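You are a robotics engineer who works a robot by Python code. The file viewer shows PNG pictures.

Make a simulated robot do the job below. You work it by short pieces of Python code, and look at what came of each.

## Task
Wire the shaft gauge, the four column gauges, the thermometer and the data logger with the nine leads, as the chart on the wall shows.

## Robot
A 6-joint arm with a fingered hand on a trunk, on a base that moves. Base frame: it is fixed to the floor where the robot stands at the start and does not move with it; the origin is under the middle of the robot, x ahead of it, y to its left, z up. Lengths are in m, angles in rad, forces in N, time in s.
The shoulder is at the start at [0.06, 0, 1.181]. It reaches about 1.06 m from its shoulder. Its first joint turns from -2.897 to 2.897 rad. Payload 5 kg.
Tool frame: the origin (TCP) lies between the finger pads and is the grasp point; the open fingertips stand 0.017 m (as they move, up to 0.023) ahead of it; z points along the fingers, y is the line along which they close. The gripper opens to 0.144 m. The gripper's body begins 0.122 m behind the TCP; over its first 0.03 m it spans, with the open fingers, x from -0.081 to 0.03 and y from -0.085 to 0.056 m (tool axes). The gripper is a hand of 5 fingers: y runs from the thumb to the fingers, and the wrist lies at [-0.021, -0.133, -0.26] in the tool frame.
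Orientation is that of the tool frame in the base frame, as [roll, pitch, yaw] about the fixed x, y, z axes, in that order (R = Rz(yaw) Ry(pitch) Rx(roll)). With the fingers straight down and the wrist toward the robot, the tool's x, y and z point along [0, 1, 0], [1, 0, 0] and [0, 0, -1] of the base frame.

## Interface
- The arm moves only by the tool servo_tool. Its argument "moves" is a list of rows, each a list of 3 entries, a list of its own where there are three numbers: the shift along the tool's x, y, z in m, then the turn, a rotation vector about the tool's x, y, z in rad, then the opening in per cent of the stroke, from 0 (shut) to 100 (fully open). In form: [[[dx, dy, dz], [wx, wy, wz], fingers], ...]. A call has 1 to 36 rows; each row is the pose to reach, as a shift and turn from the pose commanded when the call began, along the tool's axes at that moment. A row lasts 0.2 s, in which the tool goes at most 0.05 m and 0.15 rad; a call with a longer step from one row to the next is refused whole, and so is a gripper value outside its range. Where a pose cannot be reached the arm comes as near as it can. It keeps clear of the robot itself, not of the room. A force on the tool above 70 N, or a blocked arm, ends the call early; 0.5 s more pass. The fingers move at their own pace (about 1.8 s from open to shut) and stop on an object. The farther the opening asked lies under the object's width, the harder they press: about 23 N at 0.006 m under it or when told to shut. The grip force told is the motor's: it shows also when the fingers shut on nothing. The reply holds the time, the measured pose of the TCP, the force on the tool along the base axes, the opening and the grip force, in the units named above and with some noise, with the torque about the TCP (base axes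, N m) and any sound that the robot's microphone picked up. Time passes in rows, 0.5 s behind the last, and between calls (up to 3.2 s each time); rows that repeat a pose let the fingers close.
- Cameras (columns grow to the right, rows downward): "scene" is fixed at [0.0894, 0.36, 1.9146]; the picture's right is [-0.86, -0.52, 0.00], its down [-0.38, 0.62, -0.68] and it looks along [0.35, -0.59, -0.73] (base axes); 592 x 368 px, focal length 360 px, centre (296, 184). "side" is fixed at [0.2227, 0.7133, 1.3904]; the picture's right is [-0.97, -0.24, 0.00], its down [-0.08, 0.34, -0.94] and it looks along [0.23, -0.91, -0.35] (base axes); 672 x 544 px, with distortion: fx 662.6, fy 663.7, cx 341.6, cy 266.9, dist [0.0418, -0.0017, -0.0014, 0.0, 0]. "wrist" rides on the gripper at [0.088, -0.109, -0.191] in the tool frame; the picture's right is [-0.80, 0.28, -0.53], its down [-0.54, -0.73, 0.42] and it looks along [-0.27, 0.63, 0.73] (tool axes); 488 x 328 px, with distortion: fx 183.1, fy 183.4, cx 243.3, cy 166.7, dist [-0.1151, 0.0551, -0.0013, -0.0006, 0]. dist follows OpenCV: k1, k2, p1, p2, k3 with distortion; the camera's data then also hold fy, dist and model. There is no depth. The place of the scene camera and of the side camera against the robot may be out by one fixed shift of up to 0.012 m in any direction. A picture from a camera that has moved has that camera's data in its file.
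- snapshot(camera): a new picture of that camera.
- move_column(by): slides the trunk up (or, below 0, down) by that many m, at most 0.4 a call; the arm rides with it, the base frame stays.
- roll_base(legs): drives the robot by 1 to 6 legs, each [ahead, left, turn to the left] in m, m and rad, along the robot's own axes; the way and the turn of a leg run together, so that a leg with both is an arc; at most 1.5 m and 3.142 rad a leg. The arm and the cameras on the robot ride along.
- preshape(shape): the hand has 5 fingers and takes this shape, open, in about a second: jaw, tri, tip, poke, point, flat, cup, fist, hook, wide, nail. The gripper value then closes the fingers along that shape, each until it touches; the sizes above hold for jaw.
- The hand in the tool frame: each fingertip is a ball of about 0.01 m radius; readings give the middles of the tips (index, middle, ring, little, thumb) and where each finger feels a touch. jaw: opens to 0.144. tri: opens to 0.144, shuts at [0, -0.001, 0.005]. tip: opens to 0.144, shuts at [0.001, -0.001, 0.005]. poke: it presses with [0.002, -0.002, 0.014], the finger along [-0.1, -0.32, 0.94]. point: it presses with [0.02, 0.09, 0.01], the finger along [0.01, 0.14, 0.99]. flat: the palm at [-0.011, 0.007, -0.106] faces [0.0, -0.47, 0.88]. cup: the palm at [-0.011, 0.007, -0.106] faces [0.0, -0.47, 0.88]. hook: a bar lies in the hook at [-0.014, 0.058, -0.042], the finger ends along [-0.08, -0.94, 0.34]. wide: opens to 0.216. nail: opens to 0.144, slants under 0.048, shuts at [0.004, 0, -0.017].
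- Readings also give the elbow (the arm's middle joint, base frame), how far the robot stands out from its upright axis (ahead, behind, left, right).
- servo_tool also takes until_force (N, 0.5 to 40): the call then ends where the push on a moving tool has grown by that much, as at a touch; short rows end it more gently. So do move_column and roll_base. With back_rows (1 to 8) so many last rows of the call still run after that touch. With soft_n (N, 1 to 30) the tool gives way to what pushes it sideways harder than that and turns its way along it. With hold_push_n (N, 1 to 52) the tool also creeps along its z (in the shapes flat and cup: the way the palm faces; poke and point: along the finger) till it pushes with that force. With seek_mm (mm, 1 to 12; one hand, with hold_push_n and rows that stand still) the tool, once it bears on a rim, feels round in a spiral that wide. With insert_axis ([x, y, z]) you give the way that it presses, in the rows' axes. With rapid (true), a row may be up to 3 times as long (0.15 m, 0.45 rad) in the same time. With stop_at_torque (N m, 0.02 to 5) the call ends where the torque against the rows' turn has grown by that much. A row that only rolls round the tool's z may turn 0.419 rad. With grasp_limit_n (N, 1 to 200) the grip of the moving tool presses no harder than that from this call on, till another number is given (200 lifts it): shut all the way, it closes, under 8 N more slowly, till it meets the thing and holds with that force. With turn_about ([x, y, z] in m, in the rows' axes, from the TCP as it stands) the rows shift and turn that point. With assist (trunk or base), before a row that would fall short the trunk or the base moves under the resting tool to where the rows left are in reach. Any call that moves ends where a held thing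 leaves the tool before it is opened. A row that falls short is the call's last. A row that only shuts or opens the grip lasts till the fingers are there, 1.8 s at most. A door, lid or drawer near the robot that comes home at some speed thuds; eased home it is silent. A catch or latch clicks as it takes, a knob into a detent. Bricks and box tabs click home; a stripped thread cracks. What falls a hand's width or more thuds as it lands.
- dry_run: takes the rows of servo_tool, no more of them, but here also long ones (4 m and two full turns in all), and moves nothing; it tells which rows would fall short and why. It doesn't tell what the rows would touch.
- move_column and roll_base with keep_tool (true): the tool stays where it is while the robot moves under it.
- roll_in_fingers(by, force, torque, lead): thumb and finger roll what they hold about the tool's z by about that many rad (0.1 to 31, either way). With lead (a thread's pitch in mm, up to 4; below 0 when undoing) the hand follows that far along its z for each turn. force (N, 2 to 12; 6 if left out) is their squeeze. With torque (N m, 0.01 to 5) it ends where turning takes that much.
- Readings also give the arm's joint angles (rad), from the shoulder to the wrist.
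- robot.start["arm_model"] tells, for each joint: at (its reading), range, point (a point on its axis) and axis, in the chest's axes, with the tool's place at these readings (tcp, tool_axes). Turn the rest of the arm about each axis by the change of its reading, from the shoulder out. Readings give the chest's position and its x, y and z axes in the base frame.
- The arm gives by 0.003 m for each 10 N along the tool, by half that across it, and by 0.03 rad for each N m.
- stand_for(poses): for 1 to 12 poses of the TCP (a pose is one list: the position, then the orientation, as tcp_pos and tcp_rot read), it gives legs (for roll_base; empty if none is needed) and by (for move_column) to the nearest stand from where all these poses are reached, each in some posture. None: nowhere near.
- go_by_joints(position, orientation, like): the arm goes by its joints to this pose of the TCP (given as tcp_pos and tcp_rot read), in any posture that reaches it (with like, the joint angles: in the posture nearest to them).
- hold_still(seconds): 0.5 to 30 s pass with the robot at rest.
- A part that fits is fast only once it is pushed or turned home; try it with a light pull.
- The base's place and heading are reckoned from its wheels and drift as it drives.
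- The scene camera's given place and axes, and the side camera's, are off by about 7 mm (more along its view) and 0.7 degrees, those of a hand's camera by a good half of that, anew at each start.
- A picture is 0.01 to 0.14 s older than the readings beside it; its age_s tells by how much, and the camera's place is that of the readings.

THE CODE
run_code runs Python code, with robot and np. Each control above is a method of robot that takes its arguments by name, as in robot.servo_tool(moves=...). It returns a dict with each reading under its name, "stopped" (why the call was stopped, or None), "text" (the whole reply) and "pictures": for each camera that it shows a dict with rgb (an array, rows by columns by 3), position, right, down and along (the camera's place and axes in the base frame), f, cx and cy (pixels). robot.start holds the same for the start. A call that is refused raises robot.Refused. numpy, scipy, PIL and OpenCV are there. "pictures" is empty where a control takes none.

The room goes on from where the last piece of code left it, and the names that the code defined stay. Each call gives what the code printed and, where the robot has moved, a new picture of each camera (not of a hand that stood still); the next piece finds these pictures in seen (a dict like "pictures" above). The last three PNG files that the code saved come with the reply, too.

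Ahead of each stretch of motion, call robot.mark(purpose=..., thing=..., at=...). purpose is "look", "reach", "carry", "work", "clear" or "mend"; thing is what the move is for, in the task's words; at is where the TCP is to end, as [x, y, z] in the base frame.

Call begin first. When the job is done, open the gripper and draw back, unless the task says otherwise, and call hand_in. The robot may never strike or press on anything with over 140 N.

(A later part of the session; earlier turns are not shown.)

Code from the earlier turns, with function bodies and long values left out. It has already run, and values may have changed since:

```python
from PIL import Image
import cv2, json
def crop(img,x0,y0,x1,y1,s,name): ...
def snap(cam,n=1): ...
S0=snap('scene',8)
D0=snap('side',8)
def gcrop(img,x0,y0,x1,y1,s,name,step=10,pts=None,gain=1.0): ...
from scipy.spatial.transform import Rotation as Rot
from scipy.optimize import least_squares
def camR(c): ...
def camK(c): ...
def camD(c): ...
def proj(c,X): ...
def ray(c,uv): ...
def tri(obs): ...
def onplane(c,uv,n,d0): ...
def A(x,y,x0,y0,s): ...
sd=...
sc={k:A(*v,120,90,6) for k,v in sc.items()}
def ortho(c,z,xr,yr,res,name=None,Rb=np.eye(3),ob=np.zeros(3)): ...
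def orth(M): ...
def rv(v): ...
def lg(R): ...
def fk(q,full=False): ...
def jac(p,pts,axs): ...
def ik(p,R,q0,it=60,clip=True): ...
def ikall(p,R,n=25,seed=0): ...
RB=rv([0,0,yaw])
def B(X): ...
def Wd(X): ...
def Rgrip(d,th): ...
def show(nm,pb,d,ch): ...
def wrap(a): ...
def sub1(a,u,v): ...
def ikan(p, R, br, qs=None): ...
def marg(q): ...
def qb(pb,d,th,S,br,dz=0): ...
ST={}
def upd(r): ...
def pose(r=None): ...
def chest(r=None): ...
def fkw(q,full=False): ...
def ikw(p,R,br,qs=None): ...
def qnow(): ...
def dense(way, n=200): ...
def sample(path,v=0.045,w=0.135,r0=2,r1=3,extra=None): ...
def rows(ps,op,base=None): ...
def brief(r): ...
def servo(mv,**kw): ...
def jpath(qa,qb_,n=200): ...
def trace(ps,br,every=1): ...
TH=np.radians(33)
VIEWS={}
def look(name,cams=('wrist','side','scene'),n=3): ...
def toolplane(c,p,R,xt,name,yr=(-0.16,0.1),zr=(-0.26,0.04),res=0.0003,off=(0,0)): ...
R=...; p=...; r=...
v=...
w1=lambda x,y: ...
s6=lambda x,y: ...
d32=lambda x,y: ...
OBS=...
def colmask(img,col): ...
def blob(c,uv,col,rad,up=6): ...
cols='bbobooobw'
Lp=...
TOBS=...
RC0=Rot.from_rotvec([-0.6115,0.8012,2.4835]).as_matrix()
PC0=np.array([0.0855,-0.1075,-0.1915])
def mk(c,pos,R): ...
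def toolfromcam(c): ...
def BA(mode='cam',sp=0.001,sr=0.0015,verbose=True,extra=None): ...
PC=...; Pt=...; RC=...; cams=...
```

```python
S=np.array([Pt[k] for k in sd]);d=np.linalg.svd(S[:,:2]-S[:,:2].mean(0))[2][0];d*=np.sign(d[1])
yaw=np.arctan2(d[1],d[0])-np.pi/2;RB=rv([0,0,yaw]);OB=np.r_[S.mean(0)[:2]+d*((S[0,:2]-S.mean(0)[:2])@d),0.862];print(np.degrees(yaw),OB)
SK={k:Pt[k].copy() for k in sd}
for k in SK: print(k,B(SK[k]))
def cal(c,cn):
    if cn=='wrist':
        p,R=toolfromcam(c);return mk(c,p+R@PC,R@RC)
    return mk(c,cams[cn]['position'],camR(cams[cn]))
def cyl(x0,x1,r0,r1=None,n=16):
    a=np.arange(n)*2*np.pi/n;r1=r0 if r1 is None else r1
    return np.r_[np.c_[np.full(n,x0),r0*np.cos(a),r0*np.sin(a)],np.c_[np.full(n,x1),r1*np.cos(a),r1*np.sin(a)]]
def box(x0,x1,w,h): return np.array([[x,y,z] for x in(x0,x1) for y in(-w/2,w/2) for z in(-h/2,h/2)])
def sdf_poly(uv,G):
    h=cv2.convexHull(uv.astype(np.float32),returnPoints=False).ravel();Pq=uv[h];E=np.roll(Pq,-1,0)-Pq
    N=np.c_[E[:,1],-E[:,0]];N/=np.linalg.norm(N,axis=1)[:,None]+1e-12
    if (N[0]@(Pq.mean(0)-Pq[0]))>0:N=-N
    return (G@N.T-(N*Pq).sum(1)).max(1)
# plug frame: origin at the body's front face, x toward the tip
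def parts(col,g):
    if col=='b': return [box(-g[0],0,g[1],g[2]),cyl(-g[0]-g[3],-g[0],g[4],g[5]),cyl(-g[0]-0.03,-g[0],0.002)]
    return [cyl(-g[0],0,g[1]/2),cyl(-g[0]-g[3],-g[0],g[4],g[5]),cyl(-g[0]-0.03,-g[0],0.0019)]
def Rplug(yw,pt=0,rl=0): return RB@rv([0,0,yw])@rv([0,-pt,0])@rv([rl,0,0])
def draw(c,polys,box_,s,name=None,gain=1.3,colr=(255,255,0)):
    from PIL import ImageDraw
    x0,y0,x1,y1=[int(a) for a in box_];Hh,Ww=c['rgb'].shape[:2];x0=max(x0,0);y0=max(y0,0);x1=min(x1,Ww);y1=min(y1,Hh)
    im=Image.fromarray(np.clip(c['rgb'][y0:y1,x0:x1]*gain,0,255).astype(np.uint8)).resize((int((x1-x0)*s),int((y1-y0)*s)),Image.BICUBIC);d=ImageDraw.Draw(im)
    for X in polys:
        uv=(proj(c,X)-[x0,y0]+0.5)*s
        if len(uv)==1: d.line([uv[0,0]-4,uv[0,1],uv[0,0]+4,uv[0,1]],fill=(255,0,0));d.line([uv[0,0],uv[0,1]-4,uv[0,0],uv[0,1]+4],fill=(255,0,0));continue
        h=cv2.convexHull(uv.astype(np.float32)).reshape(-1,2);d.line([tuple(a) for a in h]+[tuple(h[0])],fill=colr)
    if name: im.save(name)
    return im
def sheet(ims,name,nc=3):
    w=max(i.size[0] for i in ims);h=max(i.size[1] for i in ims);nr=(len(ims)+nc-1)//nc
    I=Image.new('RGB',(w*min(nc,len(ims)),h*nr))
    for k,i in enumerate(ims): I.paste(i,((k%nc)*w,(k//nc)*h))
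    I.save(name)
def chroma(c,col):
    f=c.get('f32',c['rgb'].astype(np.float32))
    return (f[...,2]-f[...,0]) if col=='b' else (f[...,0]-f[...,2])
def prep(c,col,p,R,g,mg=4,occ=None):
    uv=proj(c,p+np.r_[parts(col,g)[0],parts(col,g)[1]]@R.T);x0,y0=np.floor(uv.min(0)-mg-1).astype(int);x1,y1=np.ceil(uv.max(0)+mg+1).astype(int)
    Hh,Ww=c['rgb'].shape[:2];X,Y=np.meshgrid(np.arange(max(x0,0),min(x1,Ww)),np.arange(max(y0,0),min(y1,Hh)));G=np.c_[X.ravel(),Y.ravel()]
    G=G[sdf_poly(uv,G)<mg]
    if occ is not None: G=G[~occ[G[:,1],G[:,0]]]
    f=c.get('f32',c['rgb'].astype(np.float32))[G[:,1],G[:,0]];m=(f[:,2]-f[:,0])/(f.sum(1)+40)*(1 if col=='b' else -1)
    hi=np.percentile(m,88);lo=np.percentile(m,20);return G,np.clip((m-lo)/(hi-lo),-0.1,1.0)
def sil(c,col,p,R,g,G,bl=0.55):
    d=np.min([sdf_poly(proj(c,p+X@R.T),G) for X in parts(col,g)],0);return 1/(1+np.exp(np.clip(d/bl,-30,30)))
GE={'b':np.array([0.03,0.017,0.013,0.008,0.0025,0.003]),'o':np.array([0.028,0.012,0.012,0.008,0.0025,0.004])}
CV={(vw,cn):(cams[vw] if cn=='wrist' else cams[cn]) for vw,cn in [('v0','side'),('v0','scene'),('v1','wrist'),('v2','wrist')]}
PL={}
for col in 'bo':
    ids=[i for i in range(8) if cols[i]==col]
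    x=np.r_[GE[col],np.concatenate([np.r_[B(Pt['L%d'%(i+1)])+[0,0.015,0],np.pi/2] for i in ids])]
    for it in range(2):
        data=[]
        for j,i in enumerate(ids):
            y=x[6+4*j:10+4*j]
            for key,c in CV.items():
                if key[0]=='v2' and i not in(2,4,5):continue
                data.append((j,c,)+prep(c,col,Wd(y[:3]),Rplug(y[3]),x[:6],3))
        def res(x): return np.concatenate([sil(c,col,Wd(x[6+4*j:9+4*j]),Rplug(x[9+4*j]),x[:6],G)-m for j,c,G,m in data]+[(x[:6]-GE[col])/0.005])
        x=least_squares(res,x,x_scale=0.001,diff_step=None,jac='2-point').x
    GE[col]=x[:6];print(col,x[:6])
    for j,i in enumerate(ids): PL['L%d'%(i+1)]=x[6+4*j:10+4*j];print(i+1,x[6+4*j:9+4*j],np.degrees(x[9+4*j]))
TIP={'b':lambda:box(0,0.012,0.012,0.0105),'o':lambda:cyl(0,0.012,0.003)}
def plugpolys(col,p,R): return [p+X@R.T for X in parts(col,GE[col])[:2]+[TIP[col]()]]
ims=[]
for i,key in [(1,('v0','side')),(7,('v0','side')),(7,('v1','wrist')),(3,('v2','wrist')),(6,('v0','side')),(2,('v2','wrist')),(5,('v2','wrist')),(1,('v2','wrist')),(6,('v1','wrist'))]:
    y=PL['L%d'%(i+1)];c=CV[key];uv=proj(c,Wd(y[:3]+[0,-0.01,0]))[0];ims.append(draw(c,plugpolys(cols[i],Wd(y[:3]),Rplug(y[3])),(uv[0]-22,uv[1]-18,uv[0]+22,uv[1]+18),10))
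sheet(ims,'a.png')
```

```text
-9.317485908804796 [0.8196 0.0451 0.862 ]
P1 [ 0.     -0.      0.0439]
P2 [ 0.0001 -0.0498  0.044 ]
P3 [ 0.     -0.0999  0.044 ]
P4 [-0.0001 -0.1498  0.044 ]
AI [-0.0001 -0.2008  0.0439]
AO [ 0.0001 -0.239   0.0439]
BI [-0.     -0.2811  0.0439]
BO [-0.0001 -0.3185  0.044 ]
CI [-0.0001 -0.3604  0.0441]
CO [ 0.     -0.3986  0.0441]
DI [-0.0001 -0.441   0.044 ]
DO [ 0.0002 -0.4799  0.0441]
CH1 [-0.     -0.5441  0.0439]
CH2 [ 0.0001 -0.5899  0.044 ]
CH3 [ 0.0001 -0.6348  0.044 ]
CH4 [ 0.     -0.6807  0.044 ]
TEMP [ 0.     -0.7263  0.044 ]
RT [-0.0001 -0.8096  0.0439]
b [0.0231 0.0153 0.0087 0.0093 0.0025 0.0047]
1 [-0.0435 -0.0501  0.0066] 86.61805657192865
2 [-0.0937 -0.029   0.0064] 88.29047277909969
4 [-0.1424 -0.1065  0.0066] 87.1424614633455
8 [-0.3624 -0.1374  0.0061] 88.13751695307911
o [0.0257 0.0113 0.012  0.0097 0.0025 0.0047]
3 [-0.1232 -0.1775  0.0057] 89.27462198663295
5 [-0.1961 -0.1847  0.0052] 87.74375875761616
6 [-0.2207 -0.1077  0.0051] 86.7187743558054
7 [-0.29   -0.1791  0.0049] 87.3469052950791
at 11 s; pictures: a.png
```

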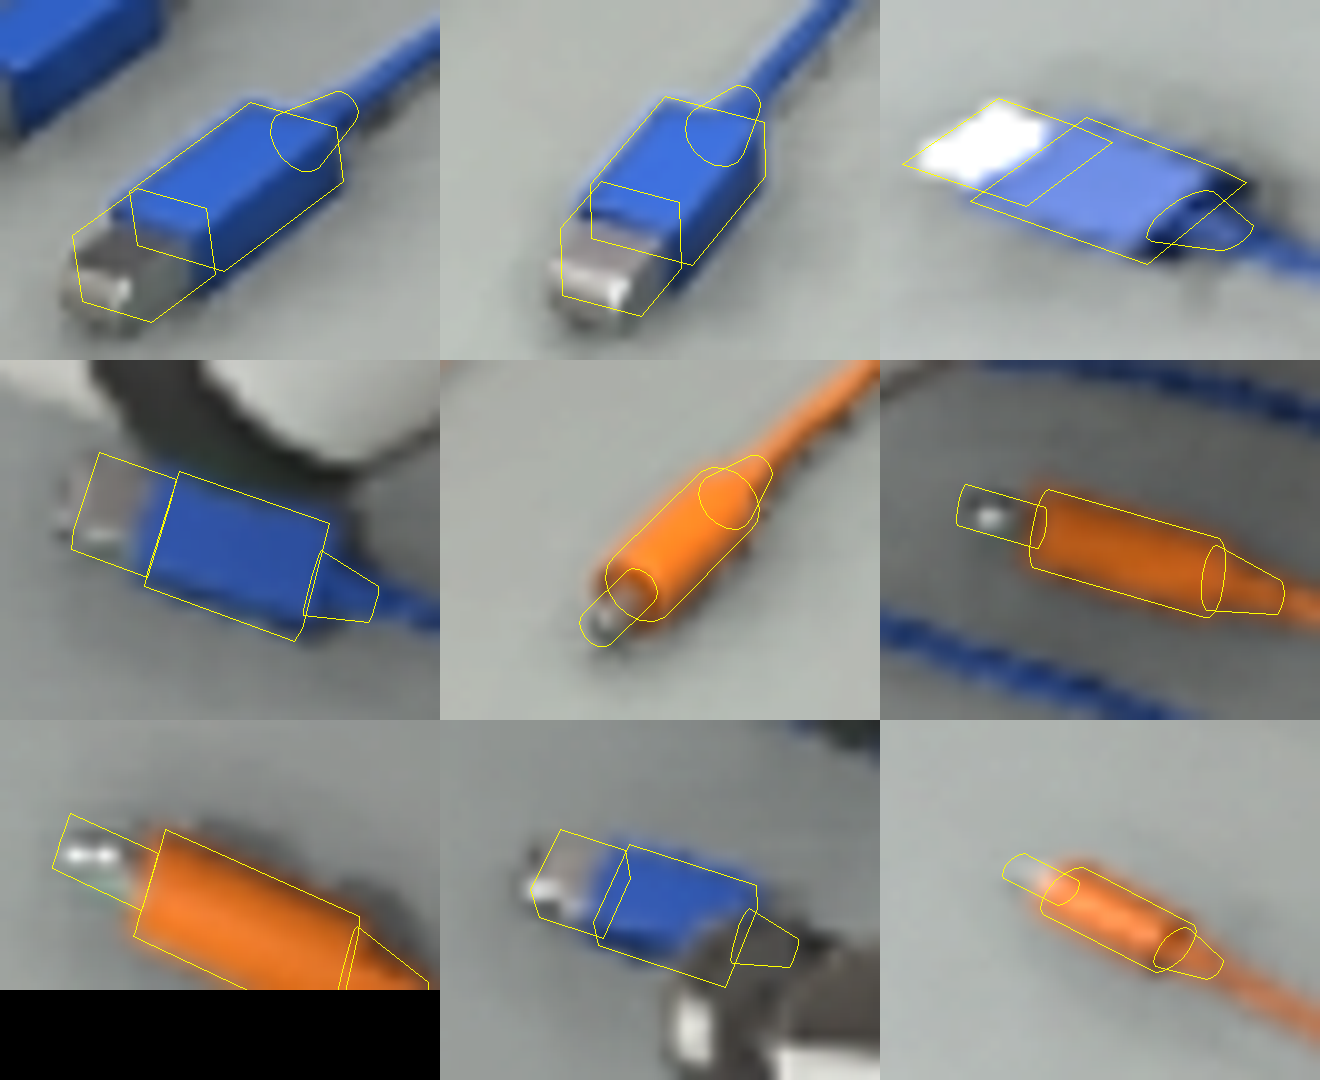

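```python
GE['b']=np.array([0.027,0.016,0.012,0.008,0.0025,0.004]);GE['o']=np.array([0.028,0.012,0.012,0.008,0.0025,0.0045])
PIN=np.array([0,0,0.0047]);RGT=rv([-0.049,0,0])
def G(pb,yw,th=TH,pitch=0,roll=0):
    R=Rplug(yw,pitch,roll)@Rgrip((1,0),th)@RGT
    return Wd(pb)-R@PIN,R
def unG(T,th=TH):
    p,R=T;M=RB.T@R@RGT.T@Rgrip((1,0),th).T;e=Rot.from_matrix(M).as_euler('ZYX')
    return B(p+R@PIN),np.degrees([e[0],-e[1],e[2]])
def vis(n=2):
    c=snap('wrist',n);return toolfromcam(c),cal(c,'wrist'),c
T0,c,_=vis(1);print(unG(T0),unG(pose()))
tgt=G([-0.0942,-0.044,0.03],np.radians(88))
ps=sample(dense([T0,tgt]),v=0.03,r0=1,r1=2);r=servo(rows(ps,20,T0))
v=look('v3');T0=toolfromcam(v['wrist']);print(unG(T0),unG(pose()))
def tipsw(T,st=None): return T[0]+np.array((st or ST)['fingertips'])@T[1].T
def ballpolys(c,X,r=0.01):
    d=X-c['position'];d/=np.linalg.norm(d);a=np.cross(d,[0,0,1.]);a/=np.linalg.norm(a);b=np.cross(d,a);t=np.arange(24)*np.pi/12
    return X+r*(np.outer(np.cos(t),a)+np.outer(np.sin(t),b))
y=PL['L2'];pp=Wd(y[:3]+[0,0.002,0]);Rq=Rplug(y[3]);ims=[]
for cn,s,w in [('wrist',8,40),('side',8,40)]:
    c=cal(v[cn],cn);uv=proj(c,Wd([-0.094,-0.044,0.018]))[0];tp=tipsw(T0)
    ims.append(draw(c,plugpolys('b',pp,Rq)+[ballpolys(c,tp[0]),ballpolys(c,tp[4])],(uv[0]-w,uv[1]-w,uv[0]+w,uv[1]+w),s))
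sheet(ims,'a.png')
```

```text
(array([-0.1069, -0.0696,  0.0771]), array([92.0558,  0.0409,  2.6792])) (array([-0.1058, -0.0701,  0.077 ]), array([92.0679,  0.0428,  2.6709]))
t 12.0 stop None B [-0.0952 -0.0475  0.0325] F(b) [-0.1619  0.9868  0.4   ] T [ 0.0147 -0.028  -0.01  ] op 0.0283 ff 0.0 q [ 0.229  0.686  1.927  1.876  0.597 -1.866]
   > joints allow a turn about the tool's z of: [0.349, -1.745]
(array([-0.095 , -0.046 ,  0.0288]), array([88.0301,  0.1436, -0.0693])) (array([-0.0949, -0.045 ,  0.0286]), array([87.9661,  0.2889, -0.0284]))
at 12 s; pictures: scene, wrist, side, a.png
```

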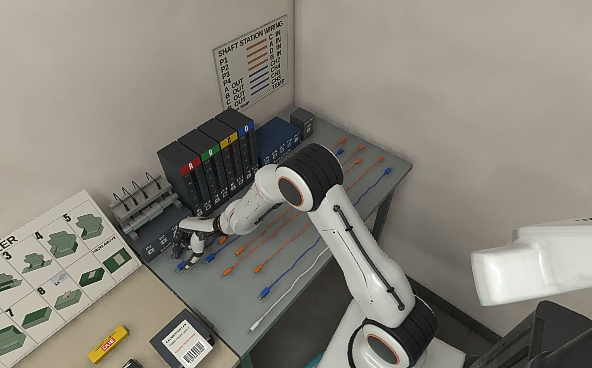

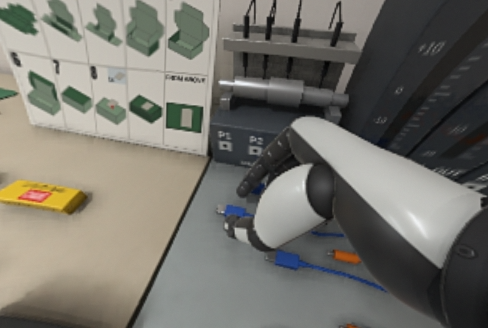

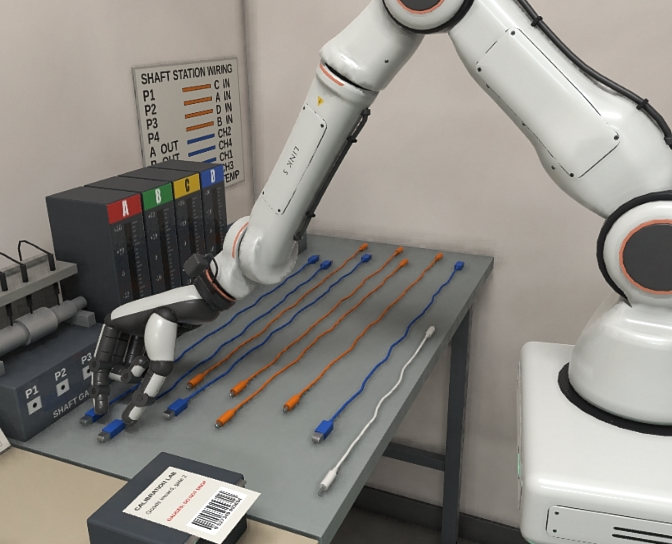

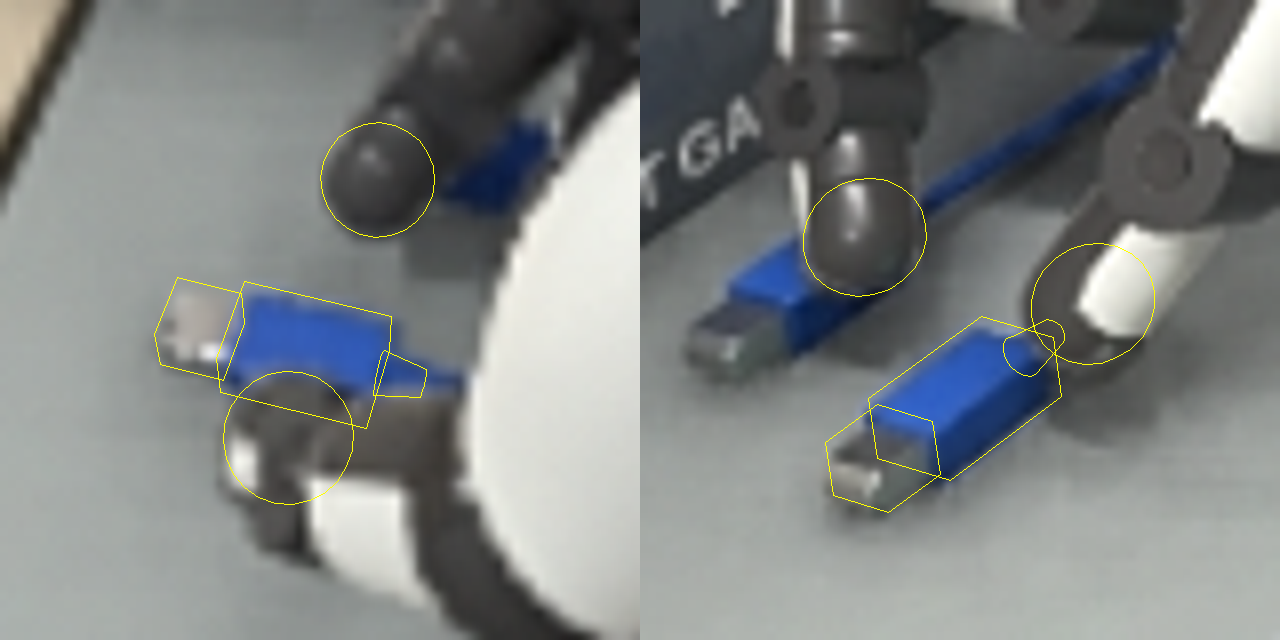

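```python
T0,c,_=vis(1)
ps=[G([-0.094,-0.0445,z],np.radians(88)) for z in [0.024,0.02,0.017,0.015,0.0135,0.012,0.011,0.010,0.009,0.008,0.007,0.006]]
r=servo(rows(ps,20,T0),until_force=2.5)
v=look('v4');T0=toolfromcam(v['wrist']);print(unG(T0),unG(pose()),r['fingertips'])
def show(v,center,polys,name='a.png',w=40,s=8,cn_=('wrist','side')):
    T=toolfromcam(v['wrist']);ims=[]
    for cn in cn_:
        c=cal(v[cn],cn);uv=proj(c,center)[0];tp=tipsw(T,v['st'])
        ims.append(draw(c,polys+[ballpolys(c,tp[0]),ballpolys(c,tp[4])],(uv[0]-w,uv[1]-w,uv[0]+w,uv[1]+w),s))
    sheet(ims,name)
show(v,T0[0],plugpolys('b',pp,Rq))
```

```text
t 14.0 stop stopped in row 7: the force on the tool changed by as much as was asked; the commanded pose now lies on the row's line, as far along as the tool got B [-0.0927 -0.0459  0.017 ] F(b) [-0.0648  0.3947  0.9   ] T [ 0.0411 -0.0034  0.    ] op 0.0283 ff 0.0 q [ 0.222  0.724  1.911  1.92   0.606 -1.913]
   > touch: [-, -, -, -, [-0.008, -0.0272, 0.0158]]
   > joints allow a turn about the tool's z of: [0.349, -1.745]
   > stopped in row 7: the force on the tool changed by as much as was asked; the commanded pose now lies on the row's line, as far along as the tool got
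(array([-0.0932, -0.0417,  0.0156]), array([88.036 ,  0.2139, -0.0759])) (array([-0.0924, -0.0433,  0.0131]), array([87.9661,  0.2889, -0.0284])) [[-0.0008, 0.0255, 0.006], [-0.0122, -0.0055, -0.0669], [-0.0348, -0.0097, -0.0777], [-0.0519, -0.0116, -0.0868], [0.0002, -0.0245, 0.0042]]
at 14 s; pictures: scene, wrist, side, a.png
```

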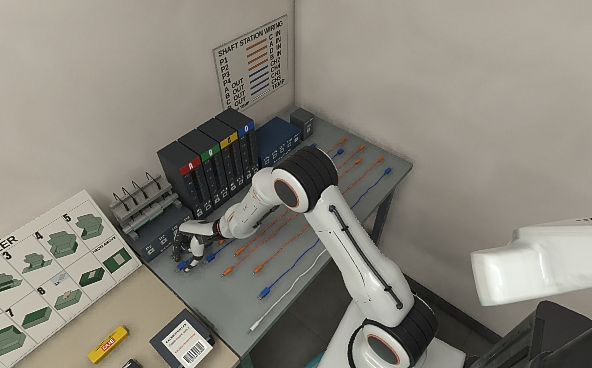

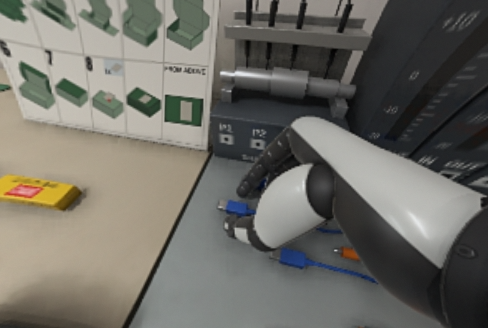

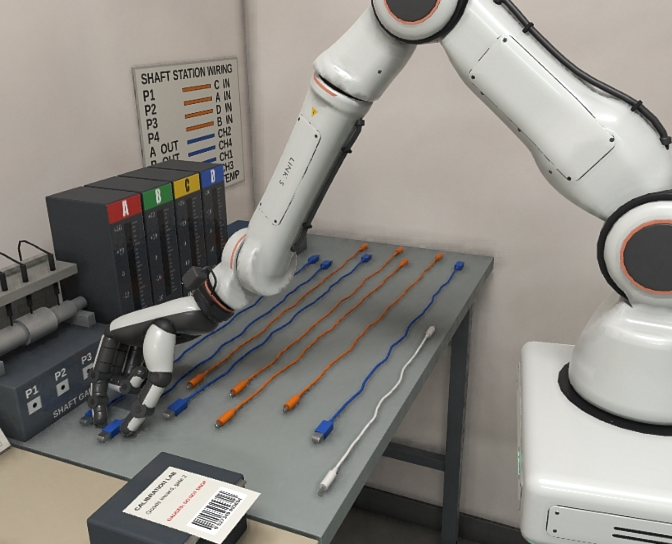

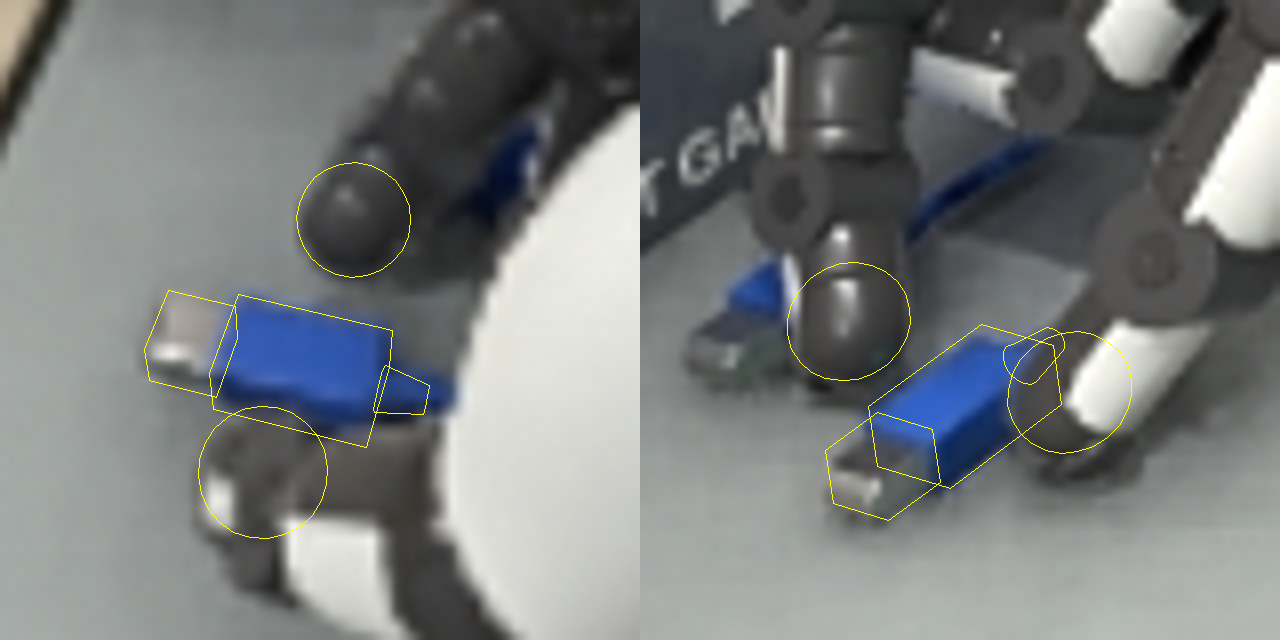

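```python
d=snap('side',6);w=snap('wrist',4)
gcrop(d['rgb'],75,385,165,455,14,'a.png',gain=1.8)
gcrop(w['rgb'],205,175,275,250,14,'b.png',gain=1.8)
gcrop(VIEWS['v1']['side']['rgb'],305,195,385,240,16,'c.png',gain=1.5)
print(w['position'],v['wrist']['position'])
```

```text
[0.5994 0.0097 1.0838] [0.5994 0.0097 1.0838]
at 14 s; pictures: a.png, b.png, c.png
```

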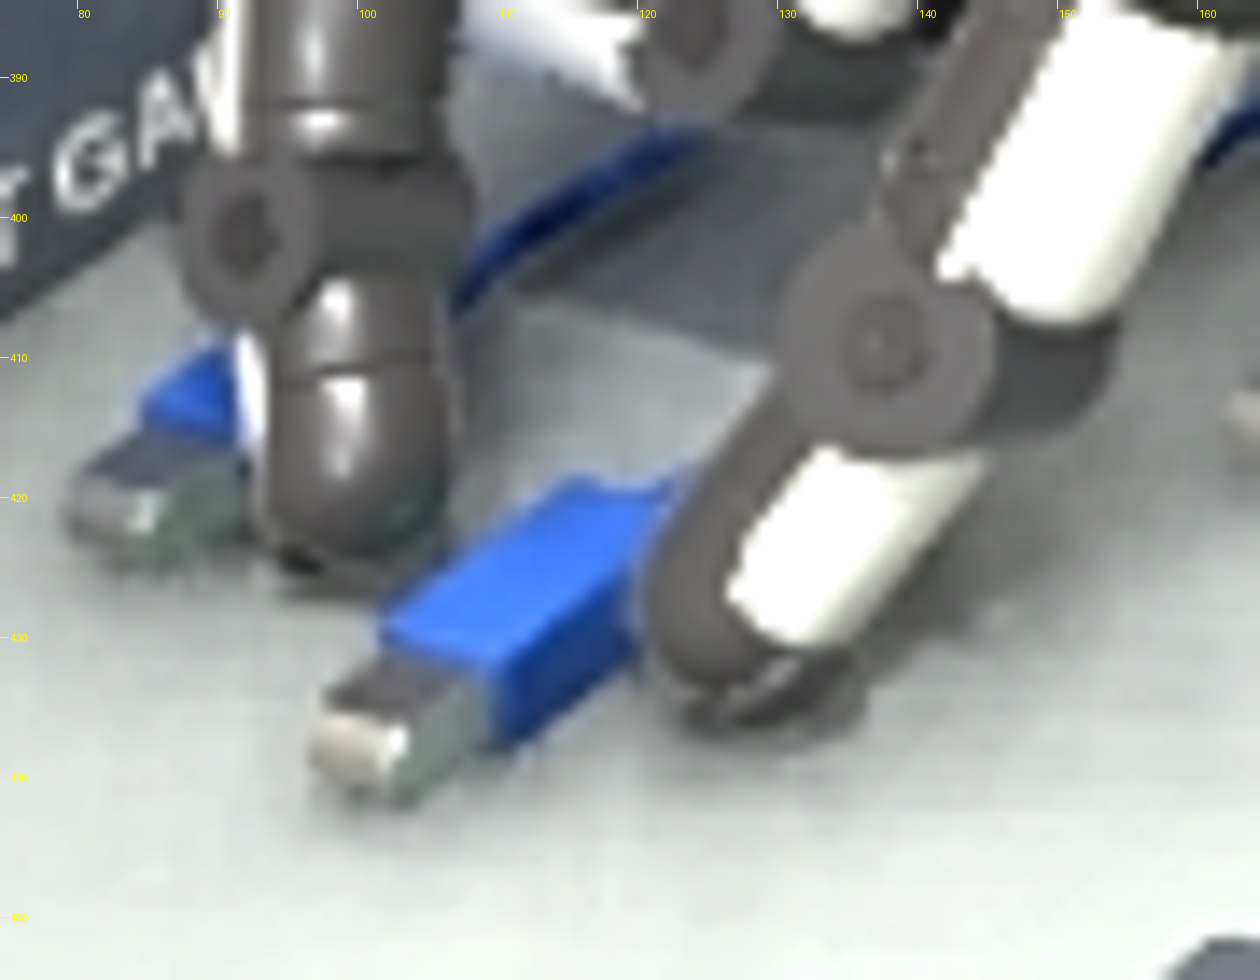

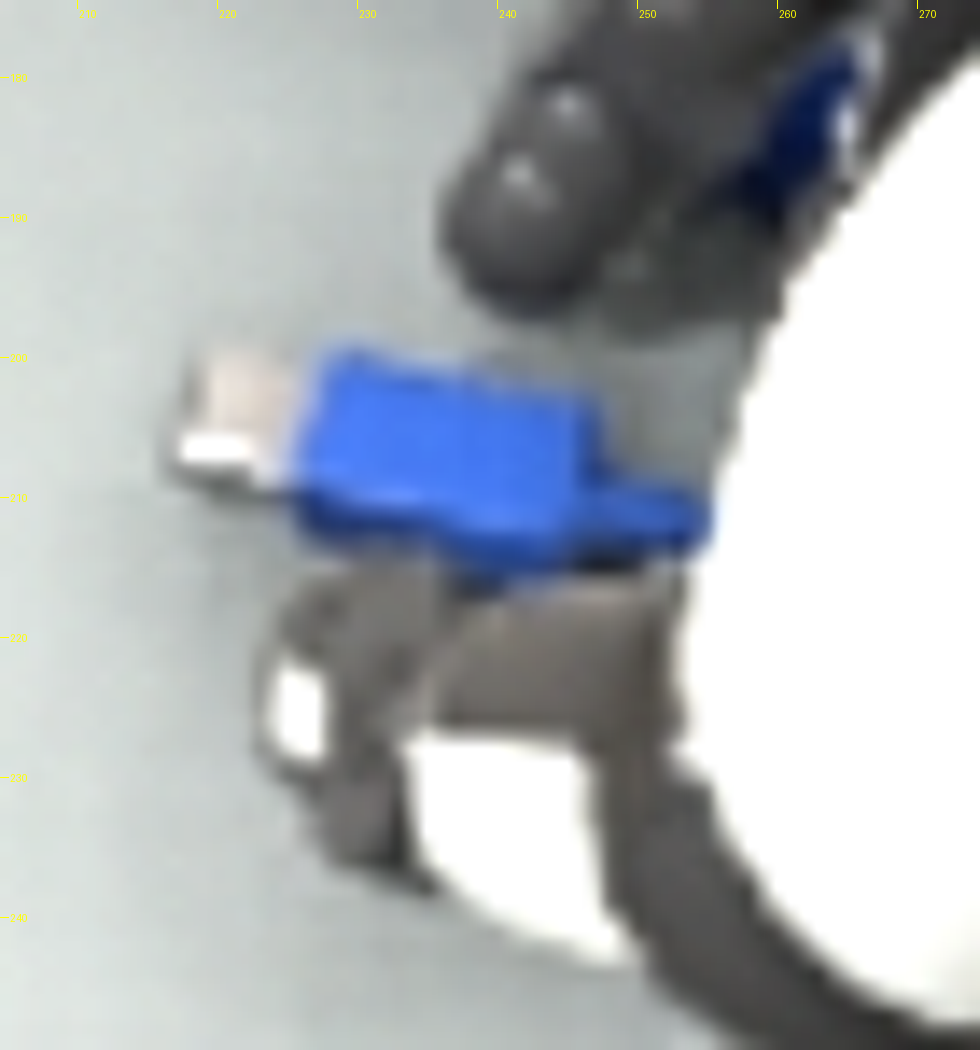

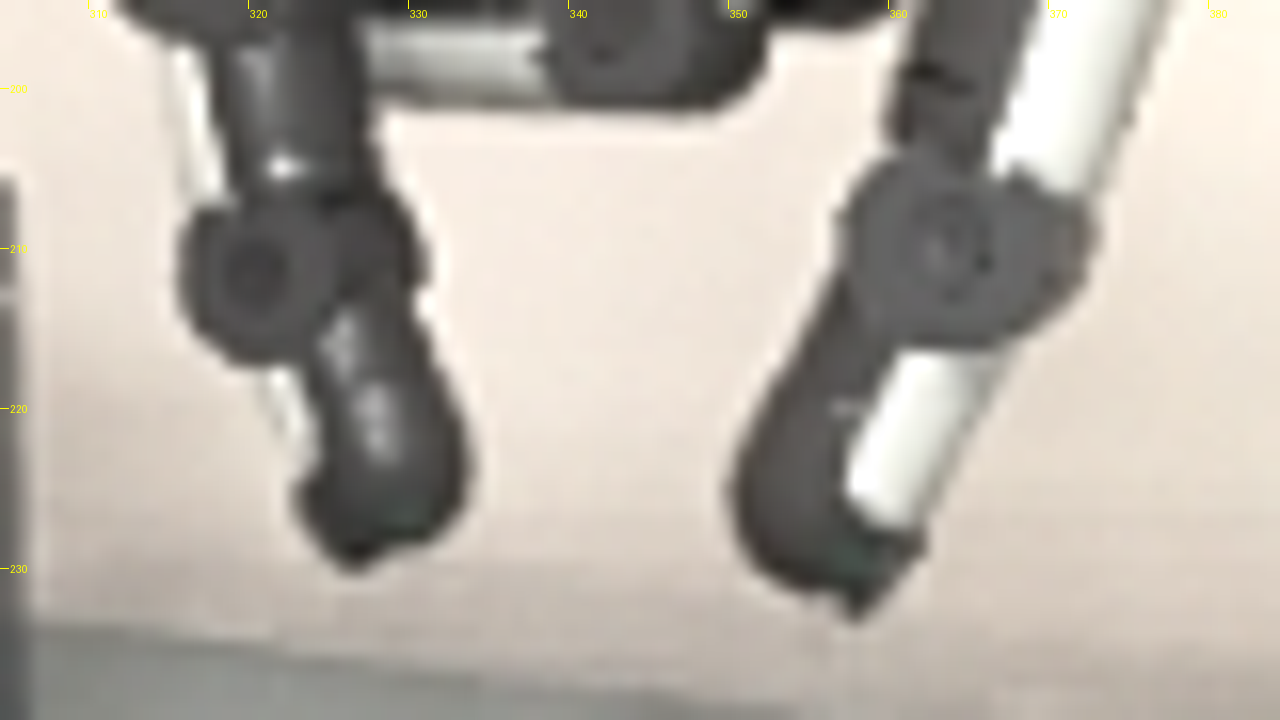

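```python
T0=pose();ub,ang=unG(T0)
# turn about the thumb tip so that the index comes down
th_tip=T0[0]+T0[1]@np.array([0,-0.0245,0.0042]);ax=RB@np.array([0,1.,0]);Q=rv(ax*0.035)
T1=(th_tip+Q@(T0[0]-th_tip),Q@T0[1]);print(B(tipsw(T0)[[0,4]]),B(tipsw(T1)[[0,4]]))
r=servo(rows([T1,T1,T1],[16,0,0],T0));print(r['fingertips'])
v=look('v5');show(v,T1[0],plugpolys('b',pp,Rq),s=10,w=32)
```

```text
[[-0.0669 -0.0449  0.0126]
 [-0.1169 -0.0419  0.0126]] [[-0.067  -0.0449  0.0109]
 [-0.1169 -0.0419  0.0126]]
t 15.4 stop None B [-0.092  -0.0463  0.0206] F(b) [ 0.0941 -1.8086  8.5   ] T [0.015  0.0937 0.    ] op 0.014 ff 19.3 q [ 0.222  0.721  1.89   1.84   0.572 -1.803]
   > mean force: [-0.65, -0.21, 6.62]
   > touch: [-, -, -, -, [-0.0028, -0.0091, 0.0101]]
   > joints allow a turn about the tool's z of: [0.349, -1.745]
[[0.0013, 0.0116, 0.0038], [-0.0128, -0.0065, -0.069], [-0.0352, -0.0098, -0.0804], [-0.0519, -0.0117, -0.0895], [0.0032, -0.0085, 0.0018]]
at 15 s; pictures: scene, wrist, side, a.png
```

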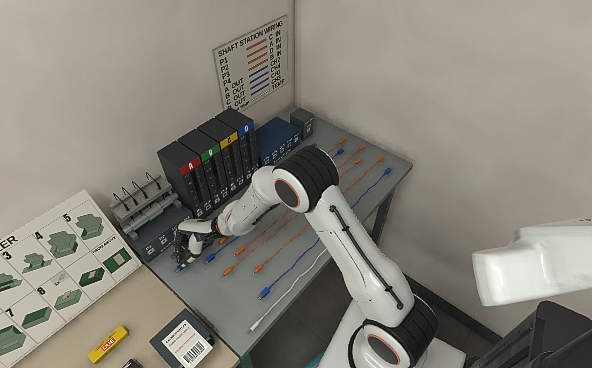

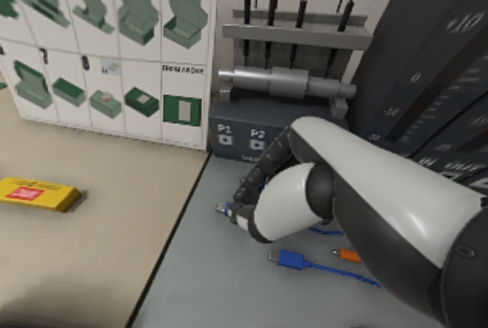

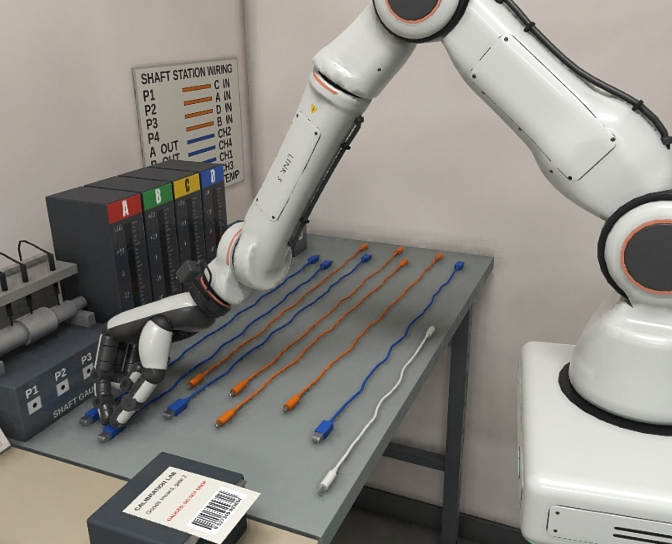

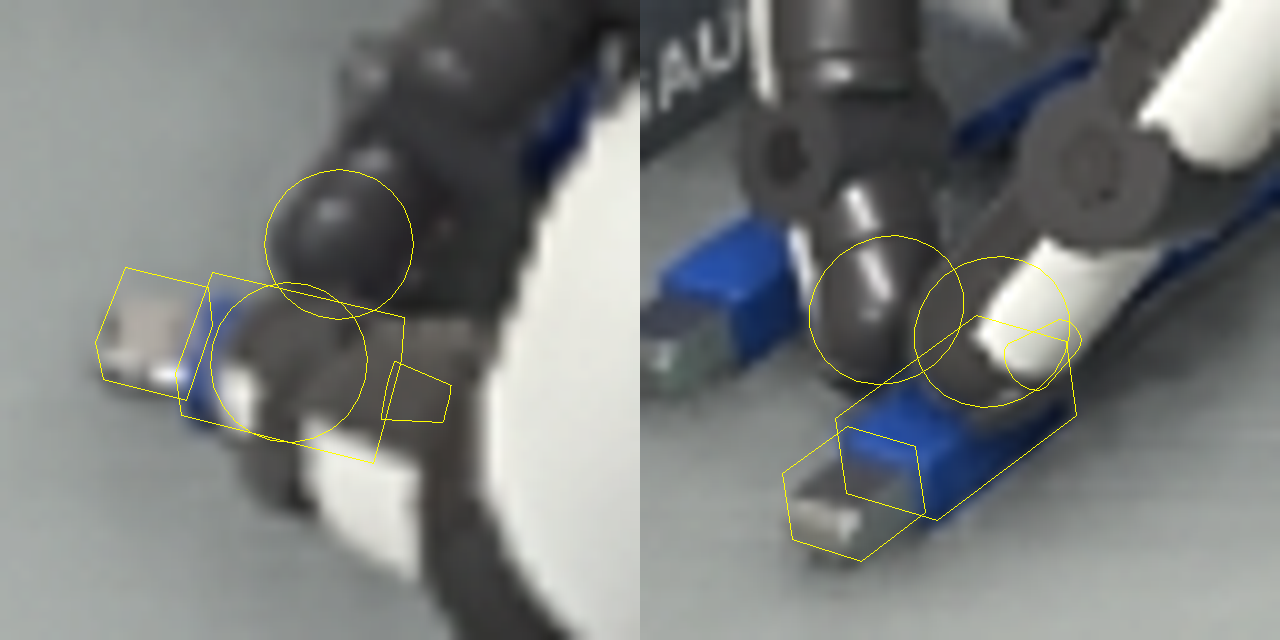

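```python
robot.mark(purpose='mend',thing='left plug of the second blue lead',at=[float(x) for x in Wd([-0.12,-0.046,0.06])])
T0=pose();ub,ang=unG(T0);print(ub,ang)
ps=sample(dense([T0,G([-0.097,-0.046,0.035],np.radians(88)),G([-0.118,-0.046,0.055],np.radians(88))]),v=0.02,r0=1,r1=1)
r=servo(rows(ps,20,T0))
r=upd(robot.preshape(shape='nail'));brief(r);print(r['fingertips'])
T0=pose()
ps=sample(dense([T0,G([-0.096,-0.05,0.035],np.radians(88))]),v=0.008,r0=1,r1=1);print(len(ps))
v=look('v6')
```

```text
[-0.0918 -0.0437  0.0167] [87.8651  0.079   1.8442]
t 16.7 stop None B [-0.1181 -0.0464  0.056 ] F(b) [-0.4094  0.6422  0.8   ] T [-0.0264 -0.0246  0.    ] op 0.0275 ff 0.1 q [ 0.223  0.59   2.019  1.883  0.581 -1.862]
   > joints allow a turn about the tool's z of: [0.349, -1.571]
t 17.6 stop None B [-0.1207 -0.0467  0.0535] F(b) [-0.4595  0.33   -0.1   ] T [-0.0082 -0.0115 -0.02  ] op 0.1299 ff 0.0 q [ 0.225  0.593  2.018  1.878  0.583 -1.861]
[[0.0002, 0.0791, 0.0037], [-0.0121, -0.0055, -0.0659], [-0.0359, -0.01, -0.0785], [-0.0513, -0.0123, -0.0873], [0.0002, -0.0818, 0.0036]]
5
at 18 s; pictures: scene, wrist, side
```

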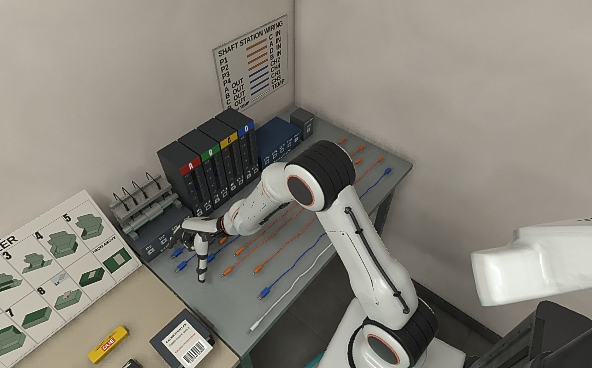

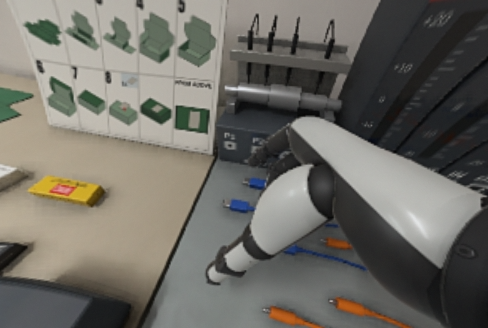

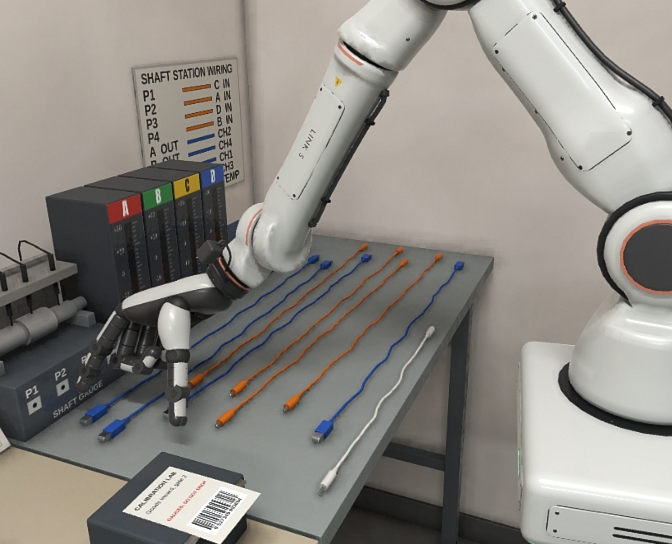

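```python
robot.mark(purpose='reach',thing='left plug of the second blue lead',at=[float(x) for x in Wd([-0.094,-0.035,0.0])])
Tc=G([-0.118,-0.046,0.055],np.radians(88))  # last commanded, roughly
PIN=np.array([0.004,0,-0.017]);RGT=np.eye(3);TH=np.radians(30)
def G(pb,yw,th=None,pitch=0,roll=0):
    R=Rplug(yw,pitch,roll)@Rgrip((1,0),TH if th is None else th)@RGT
    return Wd(pb)-R@PIN,R
def unG(T,th=None):
    p,R=T;M=RB.T@R@RGT.T@Rgrip((1,0),TH if th is None else th).T;e=Rot.from_matrix(M).as_euler('ZYX')
    return B(p+R@PIN),np.degrees([e[0],-e[1],e[2]])
T0=pose();print(unG(T0))
path=dense([T0,G([-0.096,-0.046,0.052],np.radians(88))],n=101)
ps=[path[i] for i in (3,10,25,45,70,90,100)]
r=servo(rows(ps,18,T0));print(r['fingertips'])
v=look('v7',n=4);T0=pose();print(unG(T0),unG(toolfromcam(v['wrist'])))
gcrop(v['side']['rgb'],70,320,190,450,9,'a.png',gain=1.7)
gcrop(v['wrist']['rgb'],205,160,295,255,10,'b.png',gain=1.7)
toolplane(cal(v['side'],'side'),*T0,0.004,'c.png',yr=(-0.09,0.09),zr=(-0.14,0.02),res=0.0002)
```

```text
(array([-0.1217, -0.0525,  0.0699]), array([86.4481,  2.7961, -2.1024]))
t 20.1 stop None B [-0.0949 -0.0414  0.0355] F(b) [ 0.4433 -0.2313  0.1   ] T [ 0.0247  0.0345 -0.01  ] op 0.0319 ff 0.0 q [ 0.201  0.67   1.89   1.735  0.506 -1.689]
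   > joints allow a turn about the tool's z of: [0.175, -1.745]
[[0.003, 0.0242, -0.016], [-0.0122, -0.0045, -0.0674], [-0.0359, -0.01, -0.0785], [-0.0513, -0.0123, -0.0873], [0.003, -0.0271, -0.0179]]
(array([-0.0951, -0.0465,  0.0522]), array([88.1735,  0.0803,  0.0294])) (array([-0.0945, -0.0467,  0.0529]), array([88.1565,  0.1115, -0.0416]))
at 20 s; pictures: scene, wrist, side, a.png, b.png, c.png
```

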